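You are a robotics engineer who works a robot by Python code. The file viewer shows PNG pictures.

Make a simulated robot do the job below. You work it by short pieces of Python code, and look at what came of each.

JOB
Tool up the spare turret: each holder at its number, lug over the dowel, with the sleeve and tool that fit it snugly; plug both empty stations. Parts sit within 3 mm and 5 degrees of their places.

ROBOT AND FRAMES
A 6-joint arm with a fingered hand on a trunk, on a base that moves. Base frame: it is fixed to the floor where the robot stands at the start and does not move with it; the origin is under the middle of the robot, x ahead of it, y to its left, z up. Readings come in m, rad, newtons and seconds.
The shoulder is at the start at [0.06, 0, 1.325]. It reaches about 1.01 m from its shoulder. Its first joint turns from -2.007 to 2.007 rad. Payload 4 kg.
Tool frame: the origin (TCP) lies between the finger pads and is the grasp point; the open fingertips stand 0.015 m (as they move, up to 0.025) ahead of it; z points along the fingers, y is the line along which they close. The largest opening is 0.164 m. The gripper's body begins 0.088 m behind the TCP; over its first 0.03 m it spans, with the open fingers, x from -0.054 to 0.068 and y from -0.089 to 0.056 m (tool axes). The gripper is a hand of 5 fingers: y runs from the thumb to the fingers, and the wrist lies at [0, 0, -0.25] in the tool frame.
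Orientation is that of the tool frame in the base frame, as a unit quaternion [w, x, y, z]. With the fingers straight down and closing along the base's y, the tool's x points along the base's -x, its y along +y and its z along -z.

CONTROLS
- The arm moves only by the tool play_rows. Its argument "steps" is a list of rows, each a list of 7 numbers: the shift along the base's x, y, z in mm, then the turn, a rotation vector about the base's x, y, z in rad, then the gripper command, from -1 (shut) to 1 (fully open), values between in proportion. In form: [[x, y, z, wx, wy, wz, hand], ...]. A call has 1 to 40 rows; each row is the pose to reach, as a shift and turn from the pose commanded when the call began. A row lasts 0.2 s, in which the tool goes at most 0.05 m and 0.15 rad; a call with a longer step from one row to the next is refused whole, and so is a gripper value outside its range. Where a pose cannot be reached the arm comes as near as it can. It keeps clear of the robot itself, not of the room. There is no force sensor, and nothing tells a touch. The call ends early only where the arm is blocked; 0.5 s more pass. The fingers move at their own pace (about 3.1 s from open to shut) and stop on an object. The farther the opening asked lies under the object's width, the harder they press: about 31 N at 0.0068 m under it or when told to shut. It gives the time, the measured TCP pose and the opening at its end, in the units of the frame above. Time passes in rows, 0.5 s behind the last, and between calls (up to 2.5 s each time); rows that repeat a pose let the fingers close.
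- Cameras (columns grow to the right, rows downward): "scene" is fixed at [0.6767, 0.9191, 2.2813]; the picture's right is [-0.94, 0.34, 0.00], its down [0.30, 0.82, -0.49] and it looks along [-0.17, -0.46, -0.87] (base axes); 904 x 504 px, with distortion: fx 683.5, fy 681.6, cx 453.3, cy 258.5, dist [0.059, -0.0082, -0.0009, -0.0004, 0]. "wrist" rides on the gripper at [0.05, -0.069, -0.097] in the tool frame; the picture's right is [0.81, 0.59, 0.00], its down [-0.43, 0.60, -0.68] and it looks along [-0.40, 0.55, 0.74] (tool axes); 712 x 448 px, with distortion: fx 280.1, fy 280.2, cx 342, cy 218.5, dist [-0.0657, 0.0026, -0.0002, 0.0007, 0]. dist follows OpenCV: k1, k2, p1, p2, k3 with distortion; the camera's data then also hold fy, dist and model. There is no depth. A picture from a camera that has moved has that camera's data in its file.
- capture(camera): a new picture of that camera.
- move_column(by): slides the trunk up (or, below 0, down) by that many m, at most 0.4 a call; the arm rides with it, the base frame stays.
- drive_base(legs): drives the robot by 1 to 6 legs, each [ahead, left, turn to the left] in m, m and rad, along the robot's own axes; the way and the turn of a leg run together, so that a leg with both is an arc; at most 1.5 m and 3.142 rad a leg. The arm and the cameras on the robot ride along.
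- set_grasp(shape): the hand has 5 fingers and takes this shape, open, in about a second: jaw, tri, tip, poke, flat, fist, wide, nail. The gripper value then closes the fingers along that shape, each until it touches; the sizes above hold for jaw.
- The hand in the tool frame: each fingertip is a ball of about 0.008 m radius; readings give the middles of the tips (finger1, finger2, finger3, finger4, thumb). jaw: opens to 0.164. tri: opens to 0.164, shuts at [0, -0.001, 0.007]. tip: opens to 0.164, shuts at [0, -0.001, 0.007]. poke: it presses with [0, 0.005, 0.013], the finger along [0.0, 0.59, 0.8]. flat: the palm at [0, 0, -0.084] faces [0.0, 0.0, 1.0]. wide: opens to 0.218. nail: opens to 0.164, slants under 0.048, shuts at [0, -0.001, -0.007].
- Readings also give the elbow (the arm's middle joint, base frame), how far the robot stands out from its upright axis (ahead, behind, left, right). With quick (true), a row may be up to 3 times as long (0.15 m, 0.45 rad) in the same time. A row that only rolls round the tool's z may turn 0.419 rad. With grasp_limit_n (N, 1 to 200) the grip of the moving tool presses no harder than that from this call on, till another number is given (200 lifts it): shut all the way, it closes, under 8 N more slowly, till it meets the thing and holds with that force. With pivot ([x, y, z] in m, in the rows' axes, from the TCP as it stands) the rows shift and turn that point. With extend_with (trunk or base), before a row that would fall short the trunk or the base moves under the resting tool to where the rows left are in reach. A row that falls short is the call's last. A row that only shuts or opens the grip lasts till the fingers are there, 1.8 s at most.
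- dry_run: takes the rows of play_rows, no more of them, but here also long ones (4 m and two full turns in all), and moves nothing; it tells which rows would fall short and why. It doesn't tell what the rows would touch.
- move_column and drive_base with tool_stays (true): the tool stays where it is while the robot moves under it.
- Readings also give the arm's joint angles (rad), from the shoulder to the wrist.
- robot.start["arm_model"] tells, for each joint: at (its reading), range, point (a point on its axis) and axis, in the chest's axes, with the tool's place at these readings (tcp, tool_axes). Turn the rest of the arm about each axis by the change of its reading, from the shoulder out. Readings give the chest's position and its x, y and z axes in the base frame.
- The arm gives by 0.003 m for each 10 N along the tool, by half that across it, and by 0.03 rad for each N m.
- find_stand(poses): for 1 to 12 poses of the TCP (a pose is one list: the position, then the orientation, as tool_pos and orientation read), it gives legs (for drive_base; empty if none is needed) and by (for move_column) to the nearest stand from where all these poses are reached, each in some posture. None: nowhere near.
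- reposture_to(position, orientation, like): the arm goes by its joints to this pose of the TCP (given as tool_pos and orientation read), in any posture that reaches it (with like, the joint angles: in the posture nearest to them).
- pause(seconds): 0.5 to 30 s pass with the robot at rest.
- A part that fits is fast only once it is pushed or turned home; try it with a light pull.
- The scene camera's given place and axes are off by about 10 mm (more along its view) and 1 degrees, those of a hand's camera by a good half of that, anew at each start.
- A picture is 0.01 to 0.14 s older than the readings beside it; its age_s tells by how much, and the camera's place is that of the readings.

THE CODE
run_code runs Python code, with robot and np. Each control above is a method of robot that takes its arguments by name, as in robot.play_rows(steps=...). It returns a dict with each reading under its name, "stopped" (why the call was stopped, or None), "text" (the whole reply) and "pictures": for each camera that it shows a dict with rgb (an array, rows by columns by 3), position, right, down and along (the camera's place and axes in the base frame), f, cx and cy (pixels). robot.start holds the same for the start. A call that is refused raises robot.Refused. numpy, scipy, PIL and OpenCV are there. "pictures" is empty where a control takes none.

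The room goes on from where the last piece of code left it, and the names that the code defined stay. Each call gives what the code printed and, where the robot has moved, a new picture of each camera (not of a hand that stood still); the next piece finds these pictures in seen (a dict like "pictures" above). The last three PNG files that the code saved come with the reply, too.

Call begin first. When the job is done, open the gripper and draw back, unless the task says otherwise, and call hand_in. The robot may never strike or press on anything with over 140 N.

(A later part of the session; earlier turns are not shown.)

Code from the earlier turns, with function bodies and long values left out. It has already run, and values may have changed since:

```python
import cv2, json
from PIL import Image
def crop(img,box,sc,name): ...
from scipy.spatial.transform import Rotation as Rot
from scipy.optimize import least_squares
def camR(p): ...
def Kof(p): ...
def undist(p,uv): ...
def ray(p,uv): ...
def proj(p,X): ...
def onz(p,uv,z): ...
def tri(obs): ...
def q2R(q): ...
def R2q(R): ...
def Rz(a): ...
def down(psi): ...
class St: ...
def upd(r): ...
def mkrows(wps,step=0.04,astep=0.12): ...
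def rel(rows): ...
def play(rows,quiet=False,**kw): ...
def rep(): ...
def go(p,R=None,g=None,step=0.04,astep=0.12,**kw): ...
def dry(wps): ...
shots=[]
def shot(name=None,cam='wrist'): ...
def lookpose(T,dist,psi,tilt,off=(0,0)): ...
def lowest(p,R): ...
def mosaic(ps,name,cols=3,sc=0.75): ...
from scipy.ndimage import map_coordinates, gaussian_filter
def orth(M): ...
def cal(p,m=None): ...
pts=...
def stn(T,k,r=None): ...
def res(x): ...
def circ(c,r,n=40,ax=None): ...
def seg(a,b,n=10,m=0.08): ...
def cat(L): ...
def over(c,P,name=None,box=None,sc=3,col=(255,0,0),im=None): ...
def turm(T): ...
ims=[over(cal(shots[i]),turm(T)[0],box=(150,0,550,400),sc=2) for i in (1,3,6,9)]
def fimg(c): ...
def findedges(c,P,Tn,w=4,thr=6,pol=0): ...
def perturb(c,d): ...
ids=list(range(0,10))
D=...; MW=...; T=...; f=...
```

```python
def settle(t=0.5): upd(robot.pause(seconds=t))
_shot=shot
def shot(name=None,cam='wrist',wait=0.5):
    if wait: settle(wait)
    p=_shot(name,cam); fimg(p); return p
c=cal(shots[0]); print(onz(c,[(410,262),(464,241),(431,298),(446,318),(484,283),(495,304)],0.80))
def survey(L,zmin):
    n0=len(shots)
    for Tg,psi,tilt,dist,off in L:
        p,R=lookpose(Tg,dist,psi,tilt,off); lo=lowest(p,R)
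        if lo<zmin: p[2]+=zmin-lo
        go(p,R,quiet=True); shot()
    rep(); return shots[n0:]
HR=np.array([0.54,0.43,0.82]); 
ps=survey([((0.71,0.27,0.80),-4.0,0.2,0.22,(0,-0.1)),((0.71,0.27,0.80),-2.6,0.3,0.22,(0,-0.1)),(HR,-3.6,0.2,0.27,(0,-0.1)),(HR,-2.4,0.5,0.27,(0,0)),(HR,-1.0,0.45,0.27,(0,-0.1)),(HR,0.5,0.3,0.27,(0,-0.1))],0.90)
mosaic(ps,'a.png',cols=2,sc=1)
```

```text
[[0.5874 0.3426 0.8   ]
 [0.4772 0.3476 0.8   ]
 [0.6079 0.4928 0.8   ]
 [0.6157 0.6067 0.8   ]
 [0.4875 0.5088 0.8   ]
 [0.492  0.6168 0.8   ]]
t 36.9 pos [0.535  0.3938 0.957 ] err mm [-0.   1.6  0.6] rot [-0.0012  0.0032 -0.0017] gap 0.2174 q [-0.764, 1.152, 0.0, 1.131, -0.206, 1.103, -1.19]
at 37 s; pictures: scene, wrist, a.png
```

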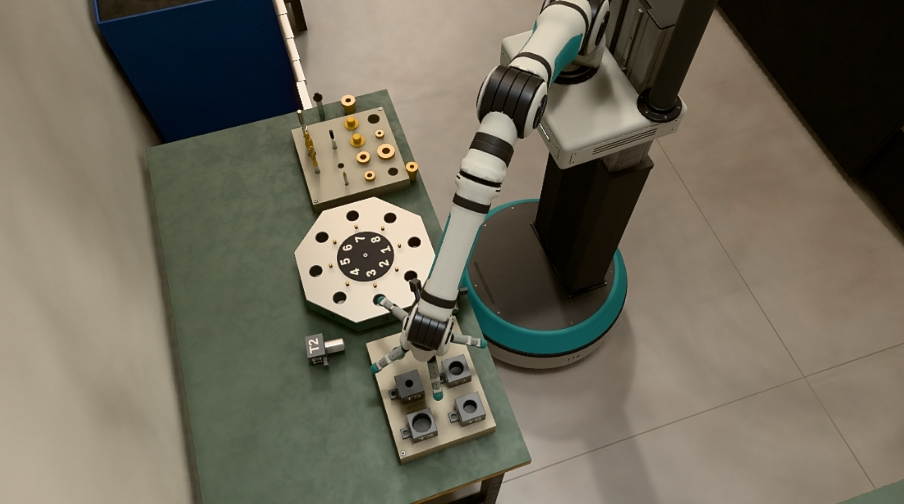

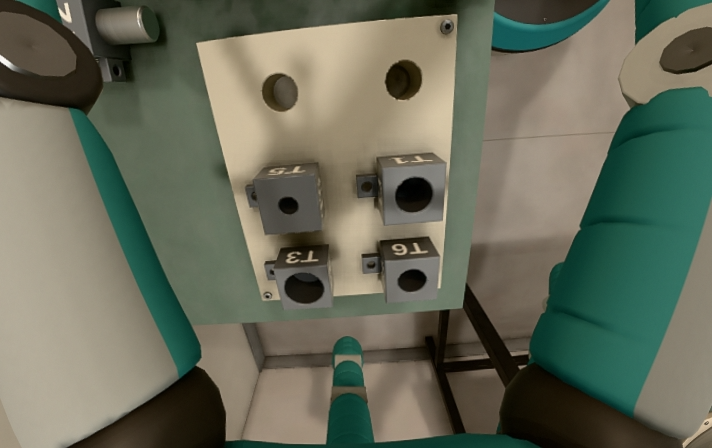

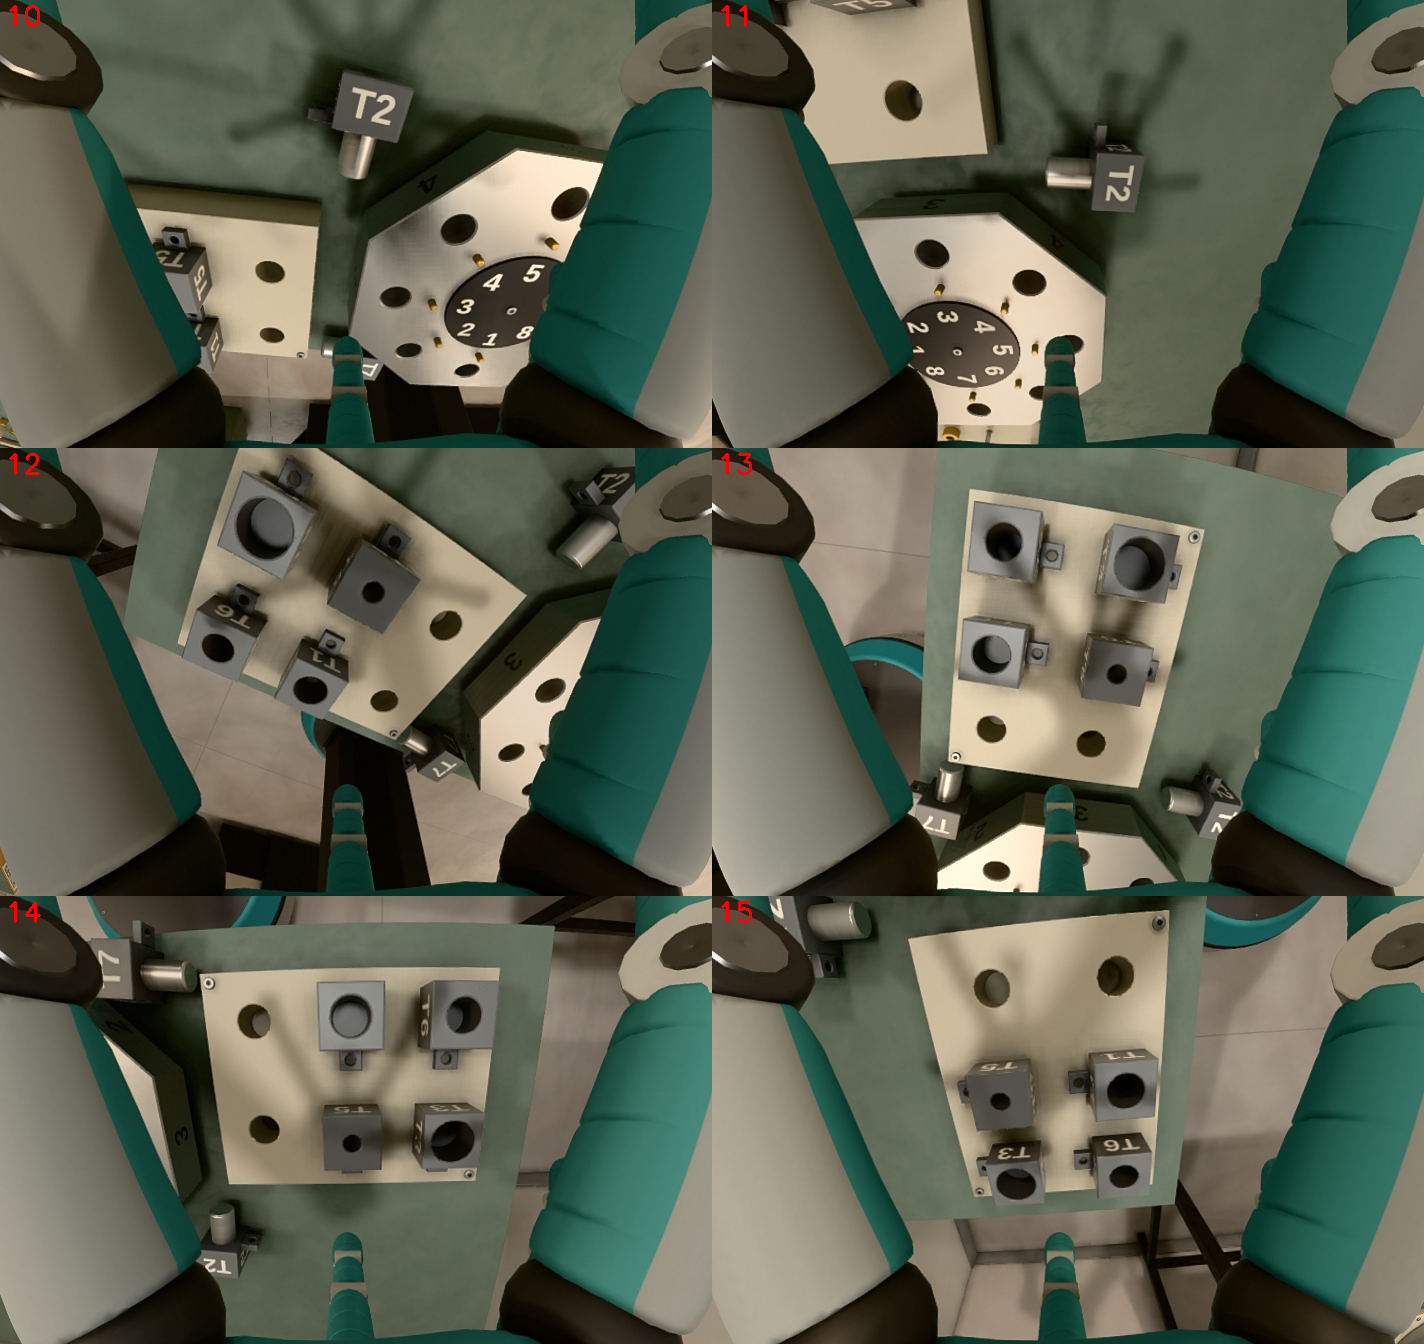

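```python
T7=(0.39,0.22,0.80)
ps=survey([(T7,0.3,0.2,0.24,(0,-0.1)),(T7,-1.2,0.2,0.24,(0,-0.1)),(T7,-2.8,0.3,0.24,(0,-0.1))],0.91)
mosaic(ps,'a.png',cols=2,sc=1)
go([0.52,0.0,1.05],down(-2.6))
TR=np.array([0.55,-0.27,0.82])
ps=survey([(TR,-2.6,0.2,0.33,(0,-0.15)),(TR,-3.8,0.2,0.33,(0,-0.15)),(TR,-1.9,0.5,0.31,(0,-0.1)),(TR,-0.9,0.2,0.33,(0,-0.15)),(TR,0.0,0.5,0.31,(0,-0.1)),(TR,0.9,0.2,0.33,(0,-0.15))],0.98)
mosaic(ps,'b.png',cols=2,sc=1)
```

```text
t 46.5 pos [0.3964 0.2468 0.9418] err mm [-1.6 -0.1 -0.2] rot [-0.0061 -0.0009 -0.0008] gap 0.2174 q [-0.508, 0.681, 0.0, 2.286, 1.787, 0.211, -0.031]
t 48.8 pos [ 0.5204 -0.      1.0517] err mm [ 0.4 -0.   1.7] rot [-0.0025  0.0014 -0.0012] gap 0.2174 q [0.003, 0.496, 0.0, 2.058, -0.002, 0.588, 1.028]
t 66.5 pos [ 0.5653 -0.3298  1.0134] err mm [-1.4  0.4  0.7] rot [-0.0024  0.0017  0.0001] gap 0.2174 q [0.52, 0.789, 0.0, 1.658, -0.265, 0.565, -2.777]
at 66 s; pictures: scene, wrist, a.png, b.png
```

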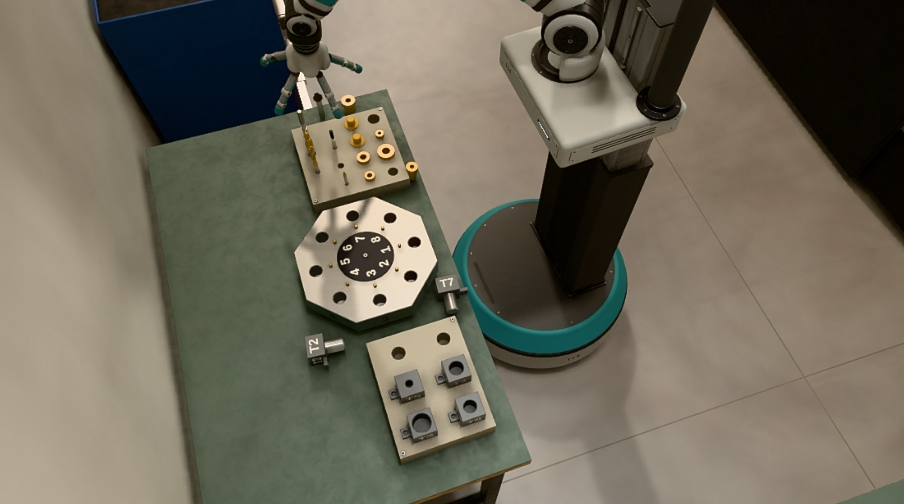

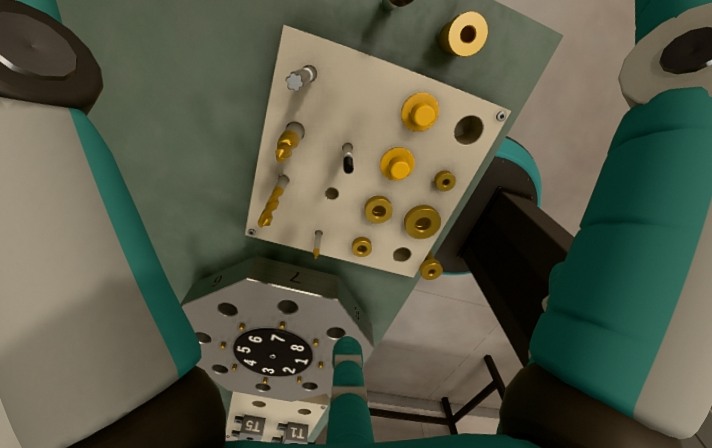

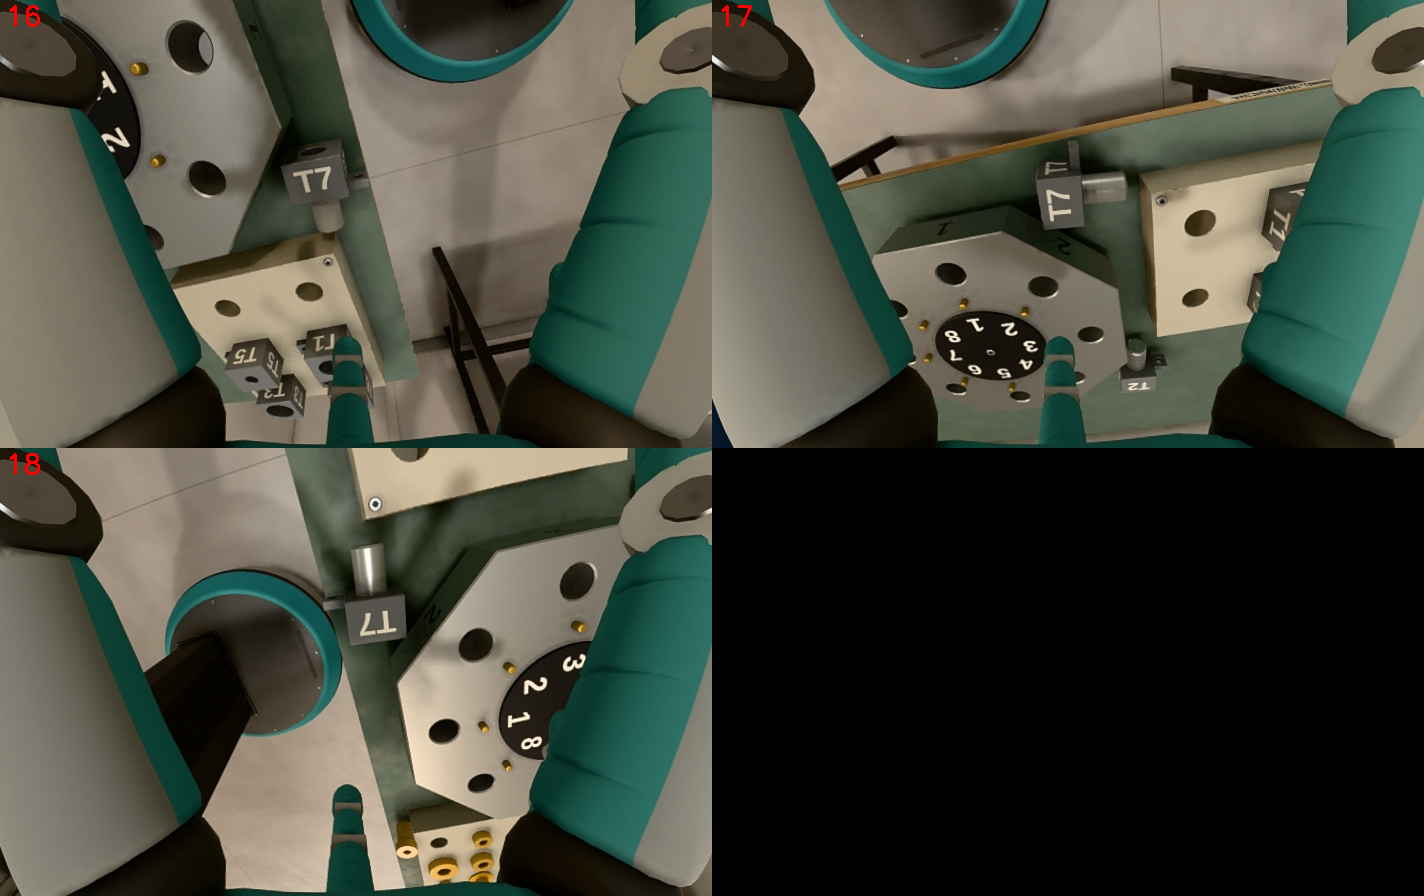

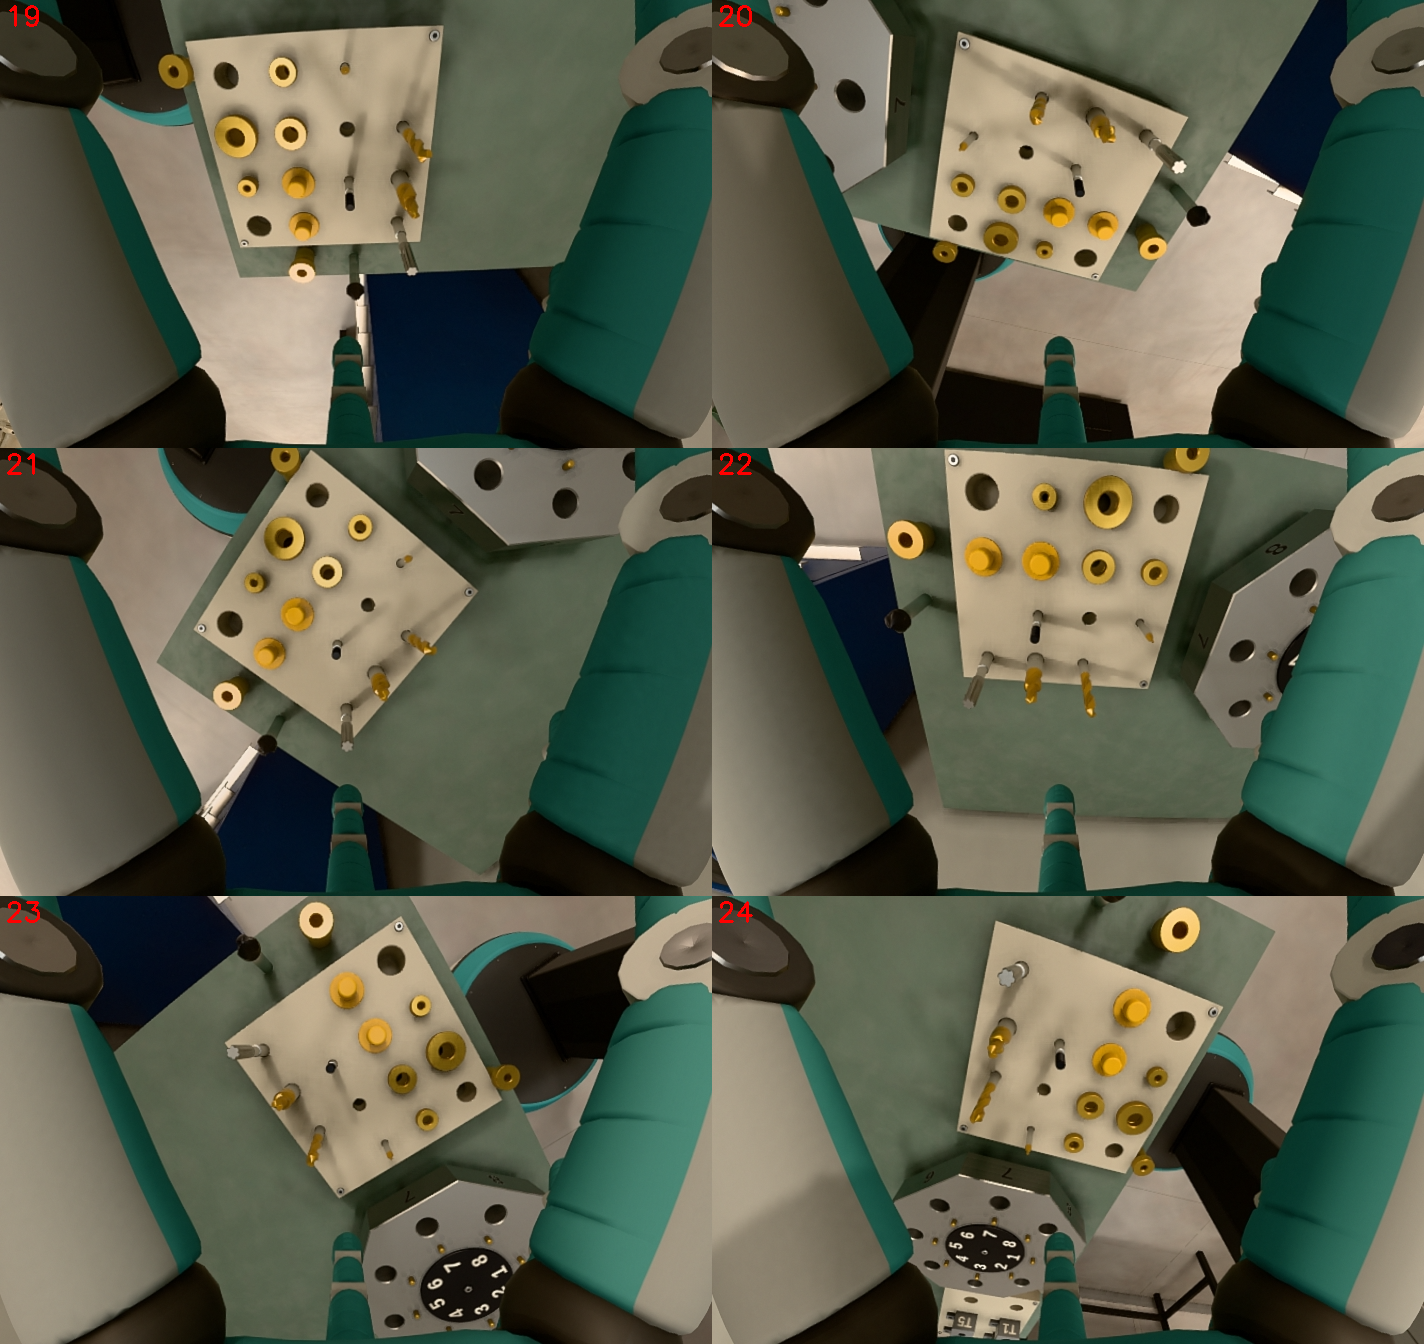

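```python
def C(i): return cal(shots[i])
def trid(d): 
    X,r=tri([(C(i),np.array(uv,float)) for i,uv in d.items()]); return X,np.abs(np.array(r)).max()
feat={
'A':{19:(235.5,136.5),21:(284.5,90),22:(396,54),23:(446,154),24:(422,222)},
'B':{19:(290.5,134),21:(327,124),22:(386.5,119),23:(402.5,183),24:(378.5,210)},
'C':{19:(282.5,72),21:(360,79),22:(442.5,124),23:(427,223),24:(361.5,246.5)},
'D':{19:(247,187.5),21:(254,134),22:(332,49),23:(420.5,110),24:(445,180.5)},
'E':{19:(302,272),21:(227,248),22:(193,92),23:(316,24),24:(468,34)},
'F':{19:(174,71),20:(233,252),21:(285,9),23:(507.5,181),24:(431.5,270)},
'P1':{19:(298,189),20:(347,218),21:(295,167),22:(327,117),23:(375,139),24:(398,171)},
'P2':{19:(303,233),20:(392,232),21:(266,209),22:(268,112),23:(346,89),24:(425,115)},
'hE':{19:(259,226),20:(373,258),21:(230,176),22:(270,44),23:(391,64),24:(469,130)},
'hF':{19:(226,75),20:(245,223),21:(317,47),22:(454,61),23:(466,196),24:(402,254)},
'hT':{19:(347,129),20:(314,152),21:(368,157),22:(377,170),23:(359.5,208.5),24:(332,193.5)},
'reamer':{19:(412,271),20:(468,167),21:(347,297),22:(257,256),23:(233,156),24:(295,82)},
'csink':{19:(355,291),20:(487,217),21:(266,297),22:(185,174),23:(247,50)},
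'tap':{19:(350,206),20:(368,193),21:(336,207),22:(323,191),23:(330,173),24:(349,169)},
'cdrill':{20:(250,151),21:(412,110),22:(441,194),23:(391,264),24:(316,259)},
'drill':{19:(429,155),20:(326,120),21:(433,203),22:(380,267),23:(311,267),24:(263,223)},
'mill':{19:(415,216),20:(398,139),21:(383,249),22:(319,251),23:(280,207),24:(281,156)},
'T1':{12:(310.5,242),13:(279.5,205),14:(350,119.5),15:(414,195)},
'T6':{12:(217,200),13:(291,94),14:(463,119),15:(412,280)},
'T5':{12:(373,144),13:(404.5,226),14:(352,247),15:(288,205)},
'T3':{12:(264,80),13:(427,115),14:(452,245),15:(304,288)},
'r1':{12:(384,252),13:(279,281),14:(254,125),15:(404,79)},
'r2':{12:(446,178),13:(379,296),14:(264,233),15:(280,92)},
}
X={}
for k,d in feat.items():
    X[k],e=trid(d); print(k,X[k],e)
```

```text
A [ 0.4281 -0.2223  0.8014] 1.8
B [ 0.492  -0.2252  0.8039] 1.4
C [ 0.4945 -0.1615  0.8017] 1.8
D [ 0.4259 -0.2859  0.8031] 1.6
E [ 0.4698 -0.4369  0.7964] 1.1
F [ 0.3796 -0.1476  0.7999] 1.9
P1 [ 0.4908 -0.2887  0.815 ] 2.2
P2 [ 0.4868 -0.3531  0.8136] 1.6
hE [ 0.4231 -0.3499  0.793 ] 1.4
hF [ 0.4312 -0.1588  0.7925] 1.7
hT [ 0.5558 -0.2281  0.7934] 1.5
reamer [ 0.614  -0.3574  0.8954] 2.6
csink [ 0.5504 -0.4475  0.8322] 1.5
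tap [ 0.5532 -0.2911  0.8637] 1.6
cdrill [ 0.559  -0.1661  0.8532] 2.8
drill [ 0.6202 -0.2305  0.9   ] 3.6
mill [ 0.6153 -0.2949  0.8834] 2.9
T1 [0.4819 0.4386 0.8424] 1.6
T6 [0.4858 0.5295 0.8431] 1.6
T5 [0.5911 0.4337 0.8432] 0.8
T3 [0.5952 0.5258 0.8417] 1.5
r1 [0.4777 0.3466 0.7993] 0.9
r2 [0.587  0.3424 0.8019] 0.6
at 66 s; pictures: none, as the robot has not moved
```

```python
crop(shots[22]['rgb'],(160,0,520,290),4,'a.png')
crop(shots[20]['rgb'],(210,20,510,300),4.5,'b.png')
ims=[over(C(10),None,box=(290,50,440,200),sc=5),over(C(11),None,box=(310,90,460,240),sc=5),over(C(17),None,box=(300,110,450,260),sc=5),over(C(18),None,box=(295,70,445,220),sc=5)]
Image.fromarray(np.vstack([np.hstack(ims[:2]),np.hstack(ims[2:])])).save('c.png')
```

```text
at 66 s; pictures: a.png, b.png, c.png
```

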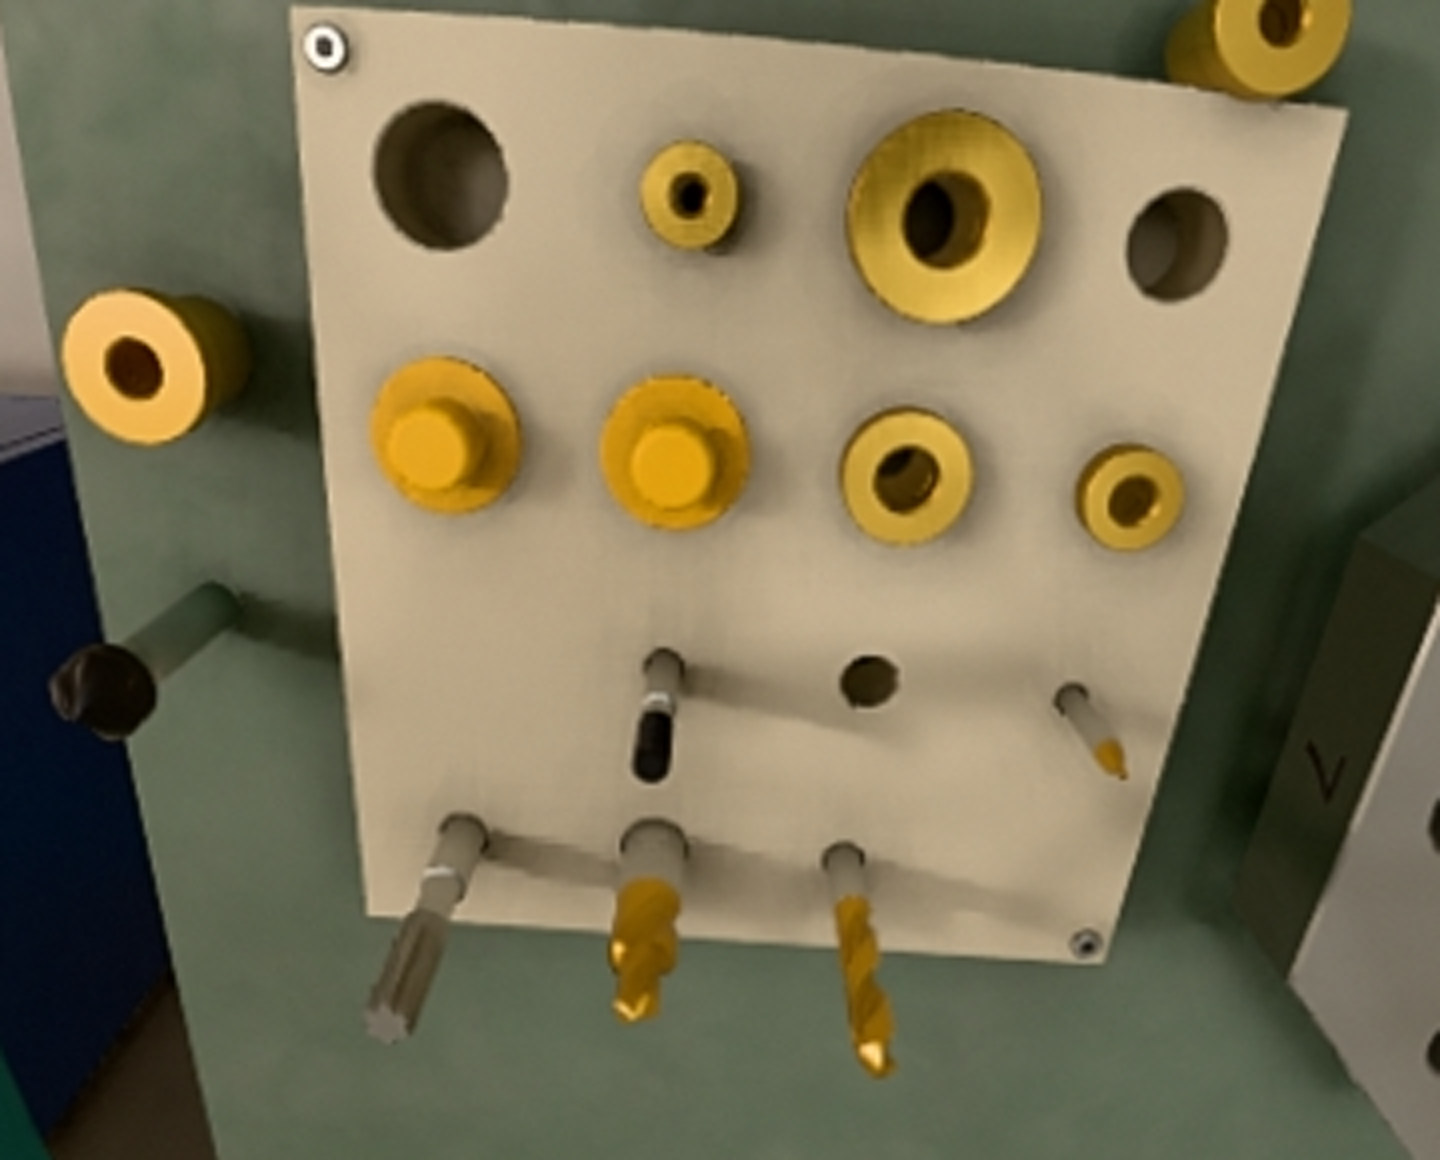

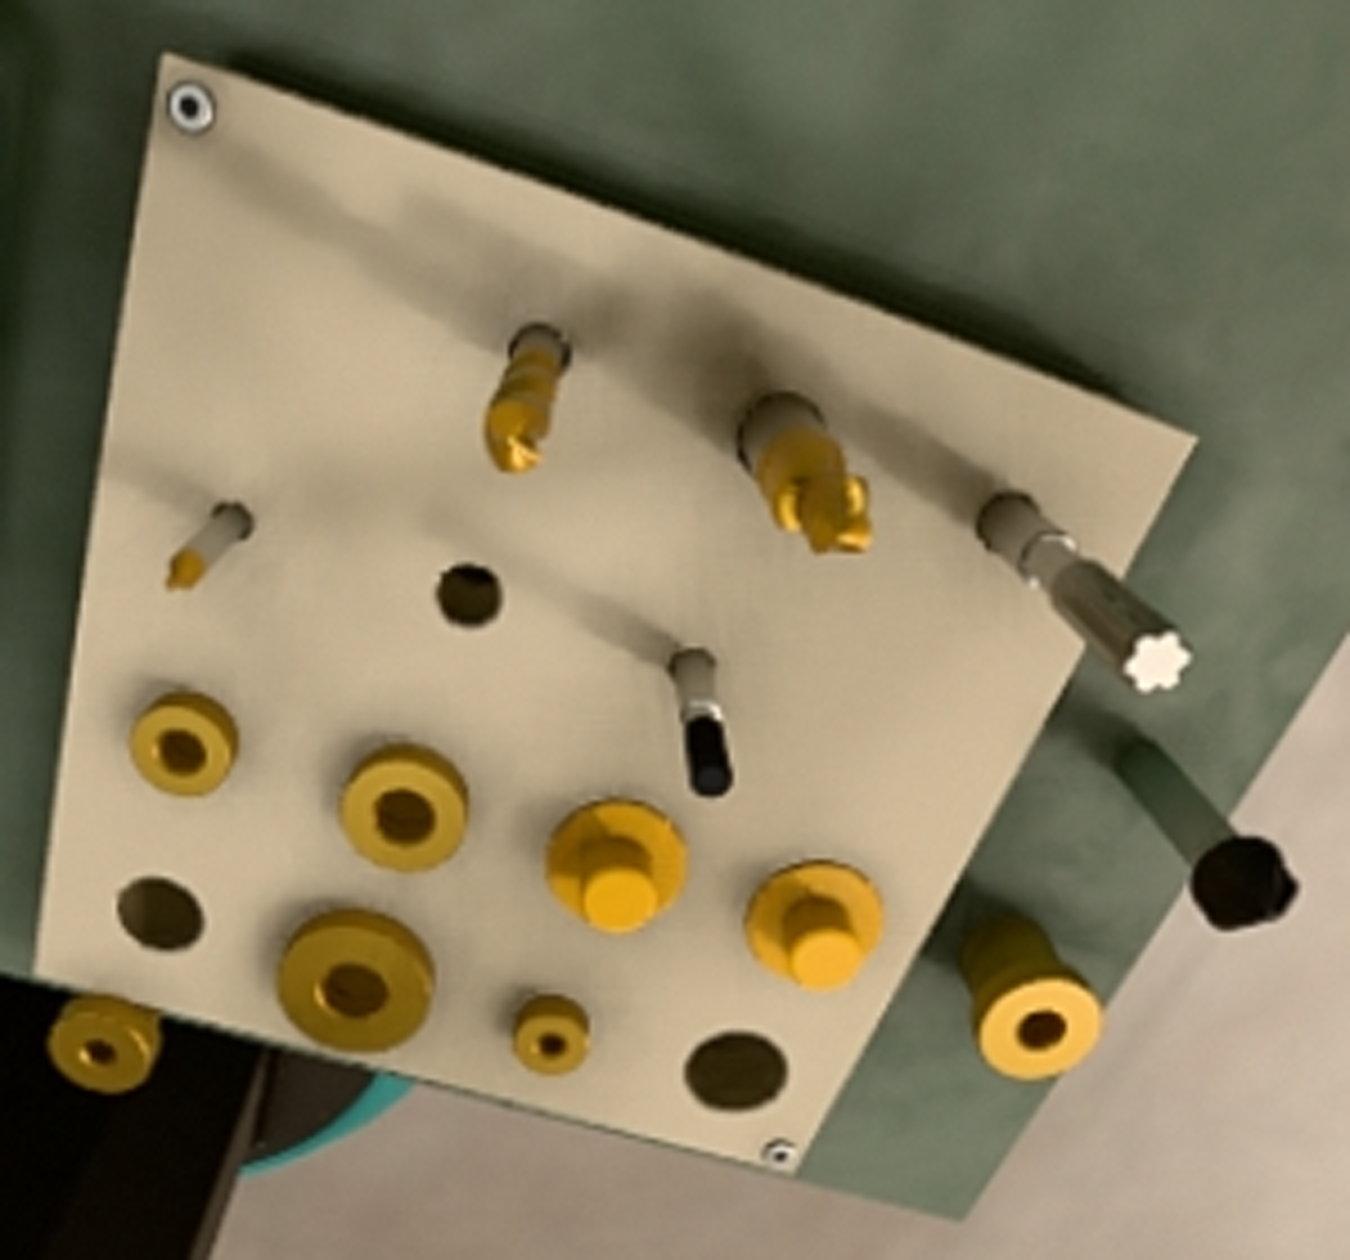

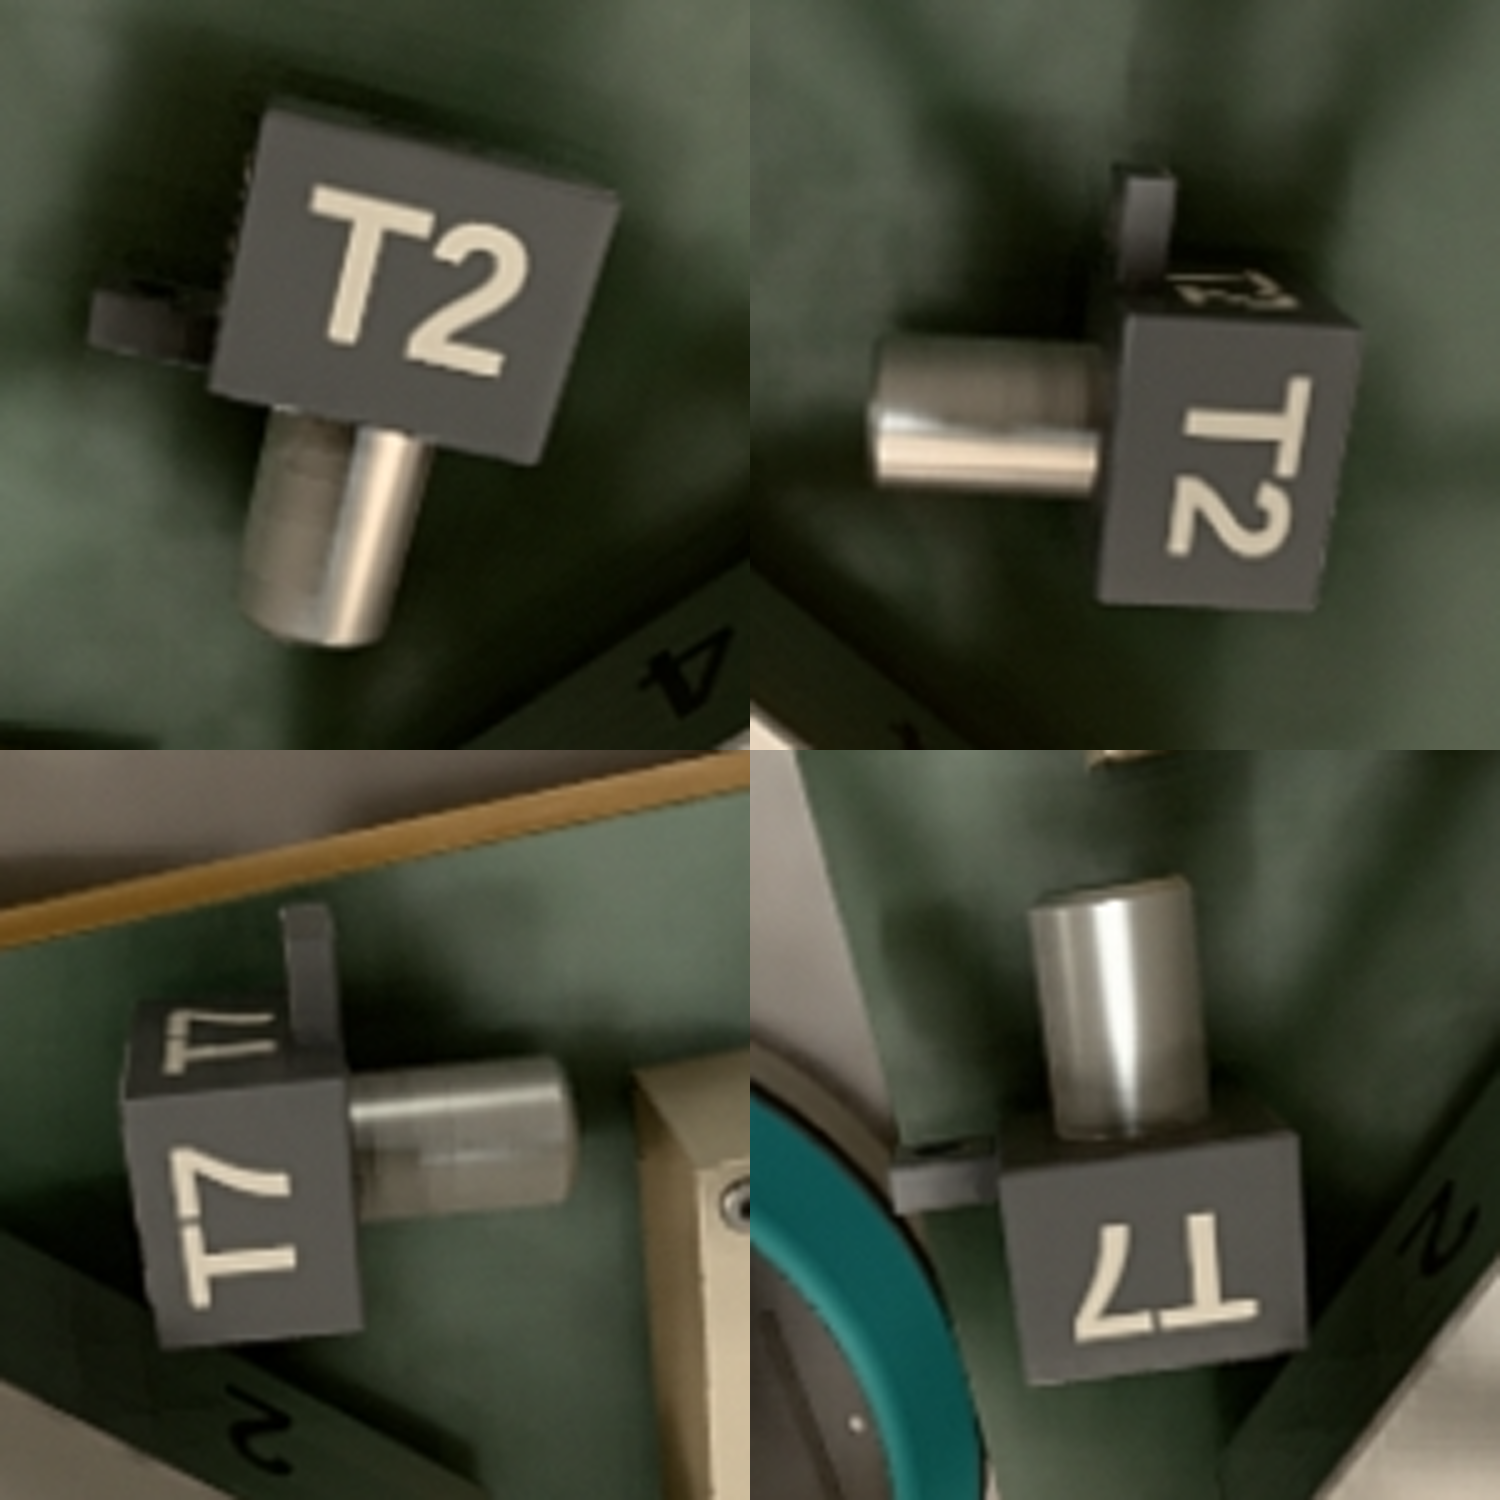

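```python
def fit(model,x0,cams,ws=(3,2,1.5),prior=None,posefree=True,sig=0.4,thr=6,verbose=False,ps=(0.0005,0.001)):
    """model(x,cam)->(P,T). prior: sigma per param about x0"""
    x0=np.array(x0,float); x=x0.copy(); n=len(x); D=np.zeros((len(cams),6))
    pr=np.full(n,1.0) if prior is None else np.array(prior,float)
    for w in ws:
        E=[]
        for j,c in enumerate(cams):
            c2=perturb(c,D[j]); E.append(findedges(c2,*model(x,c),w=w,thr=thr))
        def rr(y,raw=False):
            o=[]
            for j,c in enumerate(cams):
                idx,e,nn=E[j]
                d=y[n+6*j:n+6*j+6] if posefree else np.zeros(6)
                if len(idx):
                    r=((proj(perturb(c,d),model(y[:n],c)[0][idx])-e)*nn).sum(1)/sig
                    o.append(r*sig if raw else np.sign(r)*np.sqrt(2*np.log1p(r*r/2)))
                if posefree and not raw: o+=[d[:3]/ps[0]*2,d[3:]/ps[1]*2]
            if not raw: o.append((y[:n]-x0)/pr)
            return np.concatenate(o)
        f=least_squares(rr,np.r_[x,D.ravel()] if posefree else x,x_scale=0.001,max_nfev=20)
        x=f.x[:n]
        if posefree: D=f.x[n:].reshape(-1,6)
    fit.med=np.median(abs(rr(f.x,True))); fit.D=D; fit.cams=[perturb(c,d) for c,d in zip(cams,D)]; fit.n=sum(len(e[0]) for e in E)
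    return x
def grid(ims,name,cols=3):
    h=max(i.shape[0] for i in ims);w=max(i.shape[1] for i in ims)
    ims=[cv2.copyMakeBorder(i,0,h-i.shape[0],0,w-i.shape[1],cv2.BORDER_CONSTANT) for i in ims]
    while len(ims)%cols: ims.append(ims[0]*0)
    Image.fromarray(np.vstack([np.hstack(ims[i:i+cols]) for i in range(0,len(ims),cols)])).save(name)
def zoom(c,Xc,P=None,half=40,sc=5):
    u,v=proj(c,Xc)[0]; u=np.clip(u,-200,900);v=np.clip(v,-200,650); return over(c,P,box=(int(u)-half,int(v)-half,int(u)+half,int(v)+half),sc=sc)
def annm(x,c): return cat([circ(x[:3],x[3],40),circ(x[:3],x[4],20)])
SL={}; ims=[]
for k,ro,ri in [('A',.022,.009),('B',.016,.007),('C',.013,.006),('D',.0105,.004),('E',.018,.0065),('F',.015,.005)]:
    cams=[C(i) for i in feat[k]]
    x=fit(annm,np.r_[X[k],ro,ri],cams,ws=(2.5,2,1.5)); SL[k]=x; print(k,x[:3],'OD,ID',x[3:]*2000,fit.med)
    ims+=[zoom(c,x[:3],annm(x,c)[0],30,5) for c in fit.cams]
grid(ims,'a.png',5)
```

```text
A [ 0.4284 -0.2226  0.8055] OD,ID [47.3118 21.4548] 0.24822377935787882
B [ 0.492  -0.2253  0.806 ] OD,ID [35.1584 17.5708] 0.17562525244414356
C [ 0.4945 -0.1618  0.8057] OD,ID [27.166  13.7171] 0.22643944096356639
D [ 0.4258 -0.2861  0.8056] OD,ID [23.1144  9.5185] 0.17770640030204538
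E [ 0.4698 -0.4367  0.7974] OD,ID [39.1748 15.8483] 0.09722208325104832
F [ 0.3806 -0.1481  0.8035] OD,ID [32.614  10.1231] 0.24426881711724355
at 66 s; pictures: a.png
```

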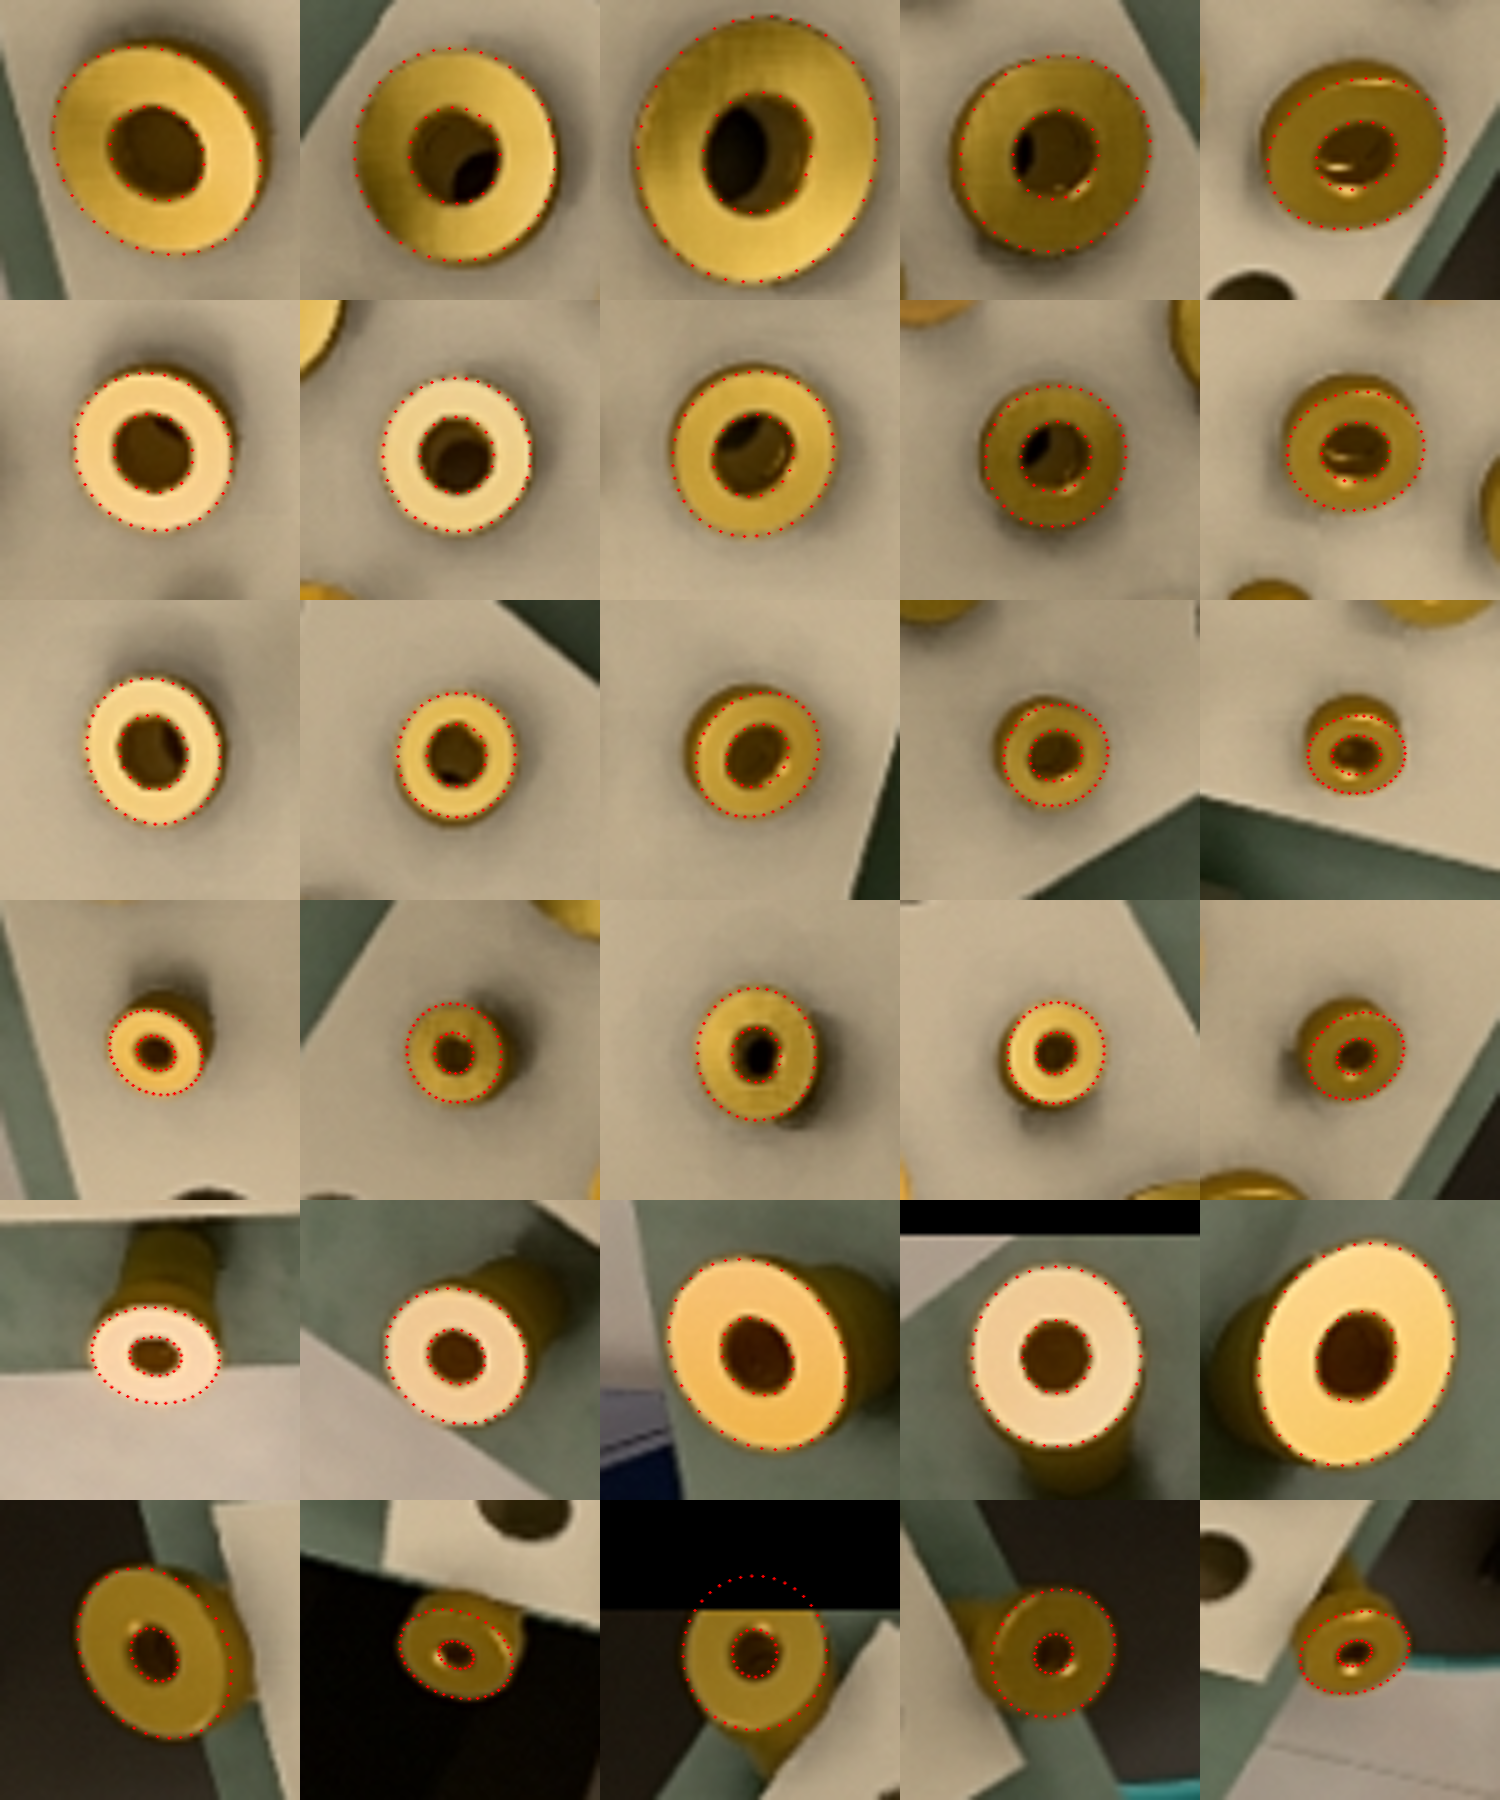

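```python
def rect(c,u,v,a,b,n=10):
    c=np.array(c);P=[c+a*u+b*v,c-a*u+b*v,c-a*u-b*v,c+a*u-b*v]
    return cat([seg(P[i],P[(i+1)%4],n) for i in range(4)])
def uvz(a): return np.array([np.cos(a),np.sin(a),0]),np.array([-np.sin(a),np.cos(a),0])
def htop(x,c):
    u,v=uvz(x[3]); return cat([rect(x[:3],u,v,x[4],x[4],12),circ(x[:3],x[5],32)])
HO={}; ims=[]
for k,r in [('T1',.0165),('T6',.0145),('T5',.0085),('T3',.0205)]:
    cams=[C(i) for i in (12,13,14,15)]
    x=fit(htop,np.r_[X[k],-0.04,0.028,r],cams,ws=(3,2,1.5),thr=4); HO[k]=x; print(k,x[:4],'w,ID',x[4:]*2000,fit.med)
    ims+=[zoom(c,x[:3],htop(x,c)[0],65,3) for c in fit.cams]
grid(ims,'a.png',4)
for n,d in [('T2 a',{10:(290+272/5,50+105/5),11:(310+610/5,90+328/5)}),('T2 b',{10:(290+620/5,50+203/5),11:(310+565/5,90+610/5)}),('T2 c',{10:(290+538/5,50+465/5),11:(310+348/5,90+600/5)}),('T2 d',{10:(290+210/5,50+388/5),11:(310+378/5,90+316/5)}),
 ('T7 a',{17:(300+122/5,110+350/5),18:(295+280/5,70+635/5)}),('T7 b',{17:(300+162/5,110+600/5),18:(295+558/5,70+598/5)}),('T7 c',{17:(300+362/5,110+578/5),18:(295+547/5,70+382/5)}),('T7 d',{17:(300+345/5,110+328/5),18:(295+250/5,70+425/5)})]:
    X[n],e=trid({i:np.array(uv)-0.4 for i,uv in d.items()}); print(n,X[n],e)
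```

```text
T1 [ 0.4819  0.4382  0.8436 -0.0446] w,ID [52.3738 32.5835] 0.26049875161253766
T6 [ 0.4859  0.5295  0.8436 -0.0407] w,ID [52.8378 28.5328] 0.20717450565025944
T5 [ 0.591   0.4337  0.8435 -0.0328] w,ID [52.922 17.071] 0.29884671993200085
T3 [ 0.595   0.525   0.8437 -0.0408] w,ID [53.5935 40.5312] 0.2621305940839678
T2 a [0.787  0.2777 0.7994] 0.1
T2 b [0.7788 0.226  0.8054] 0.4
T2 c [0.7384 0.2308 0.8035] 0.3
T2 d [0.7458 0.284  0.8024] 0.2
T7 a [0.3881 0.2006 0.807 ] 0.4
T7 b [0.4399 0.1934 0.8086] 0.2
T7 c [0.4464 0.2323 0.806 ] 0.1
T7 d [0.394  0.2401 0.807 ] 0.1
at 66 s; pictures: a.png
```

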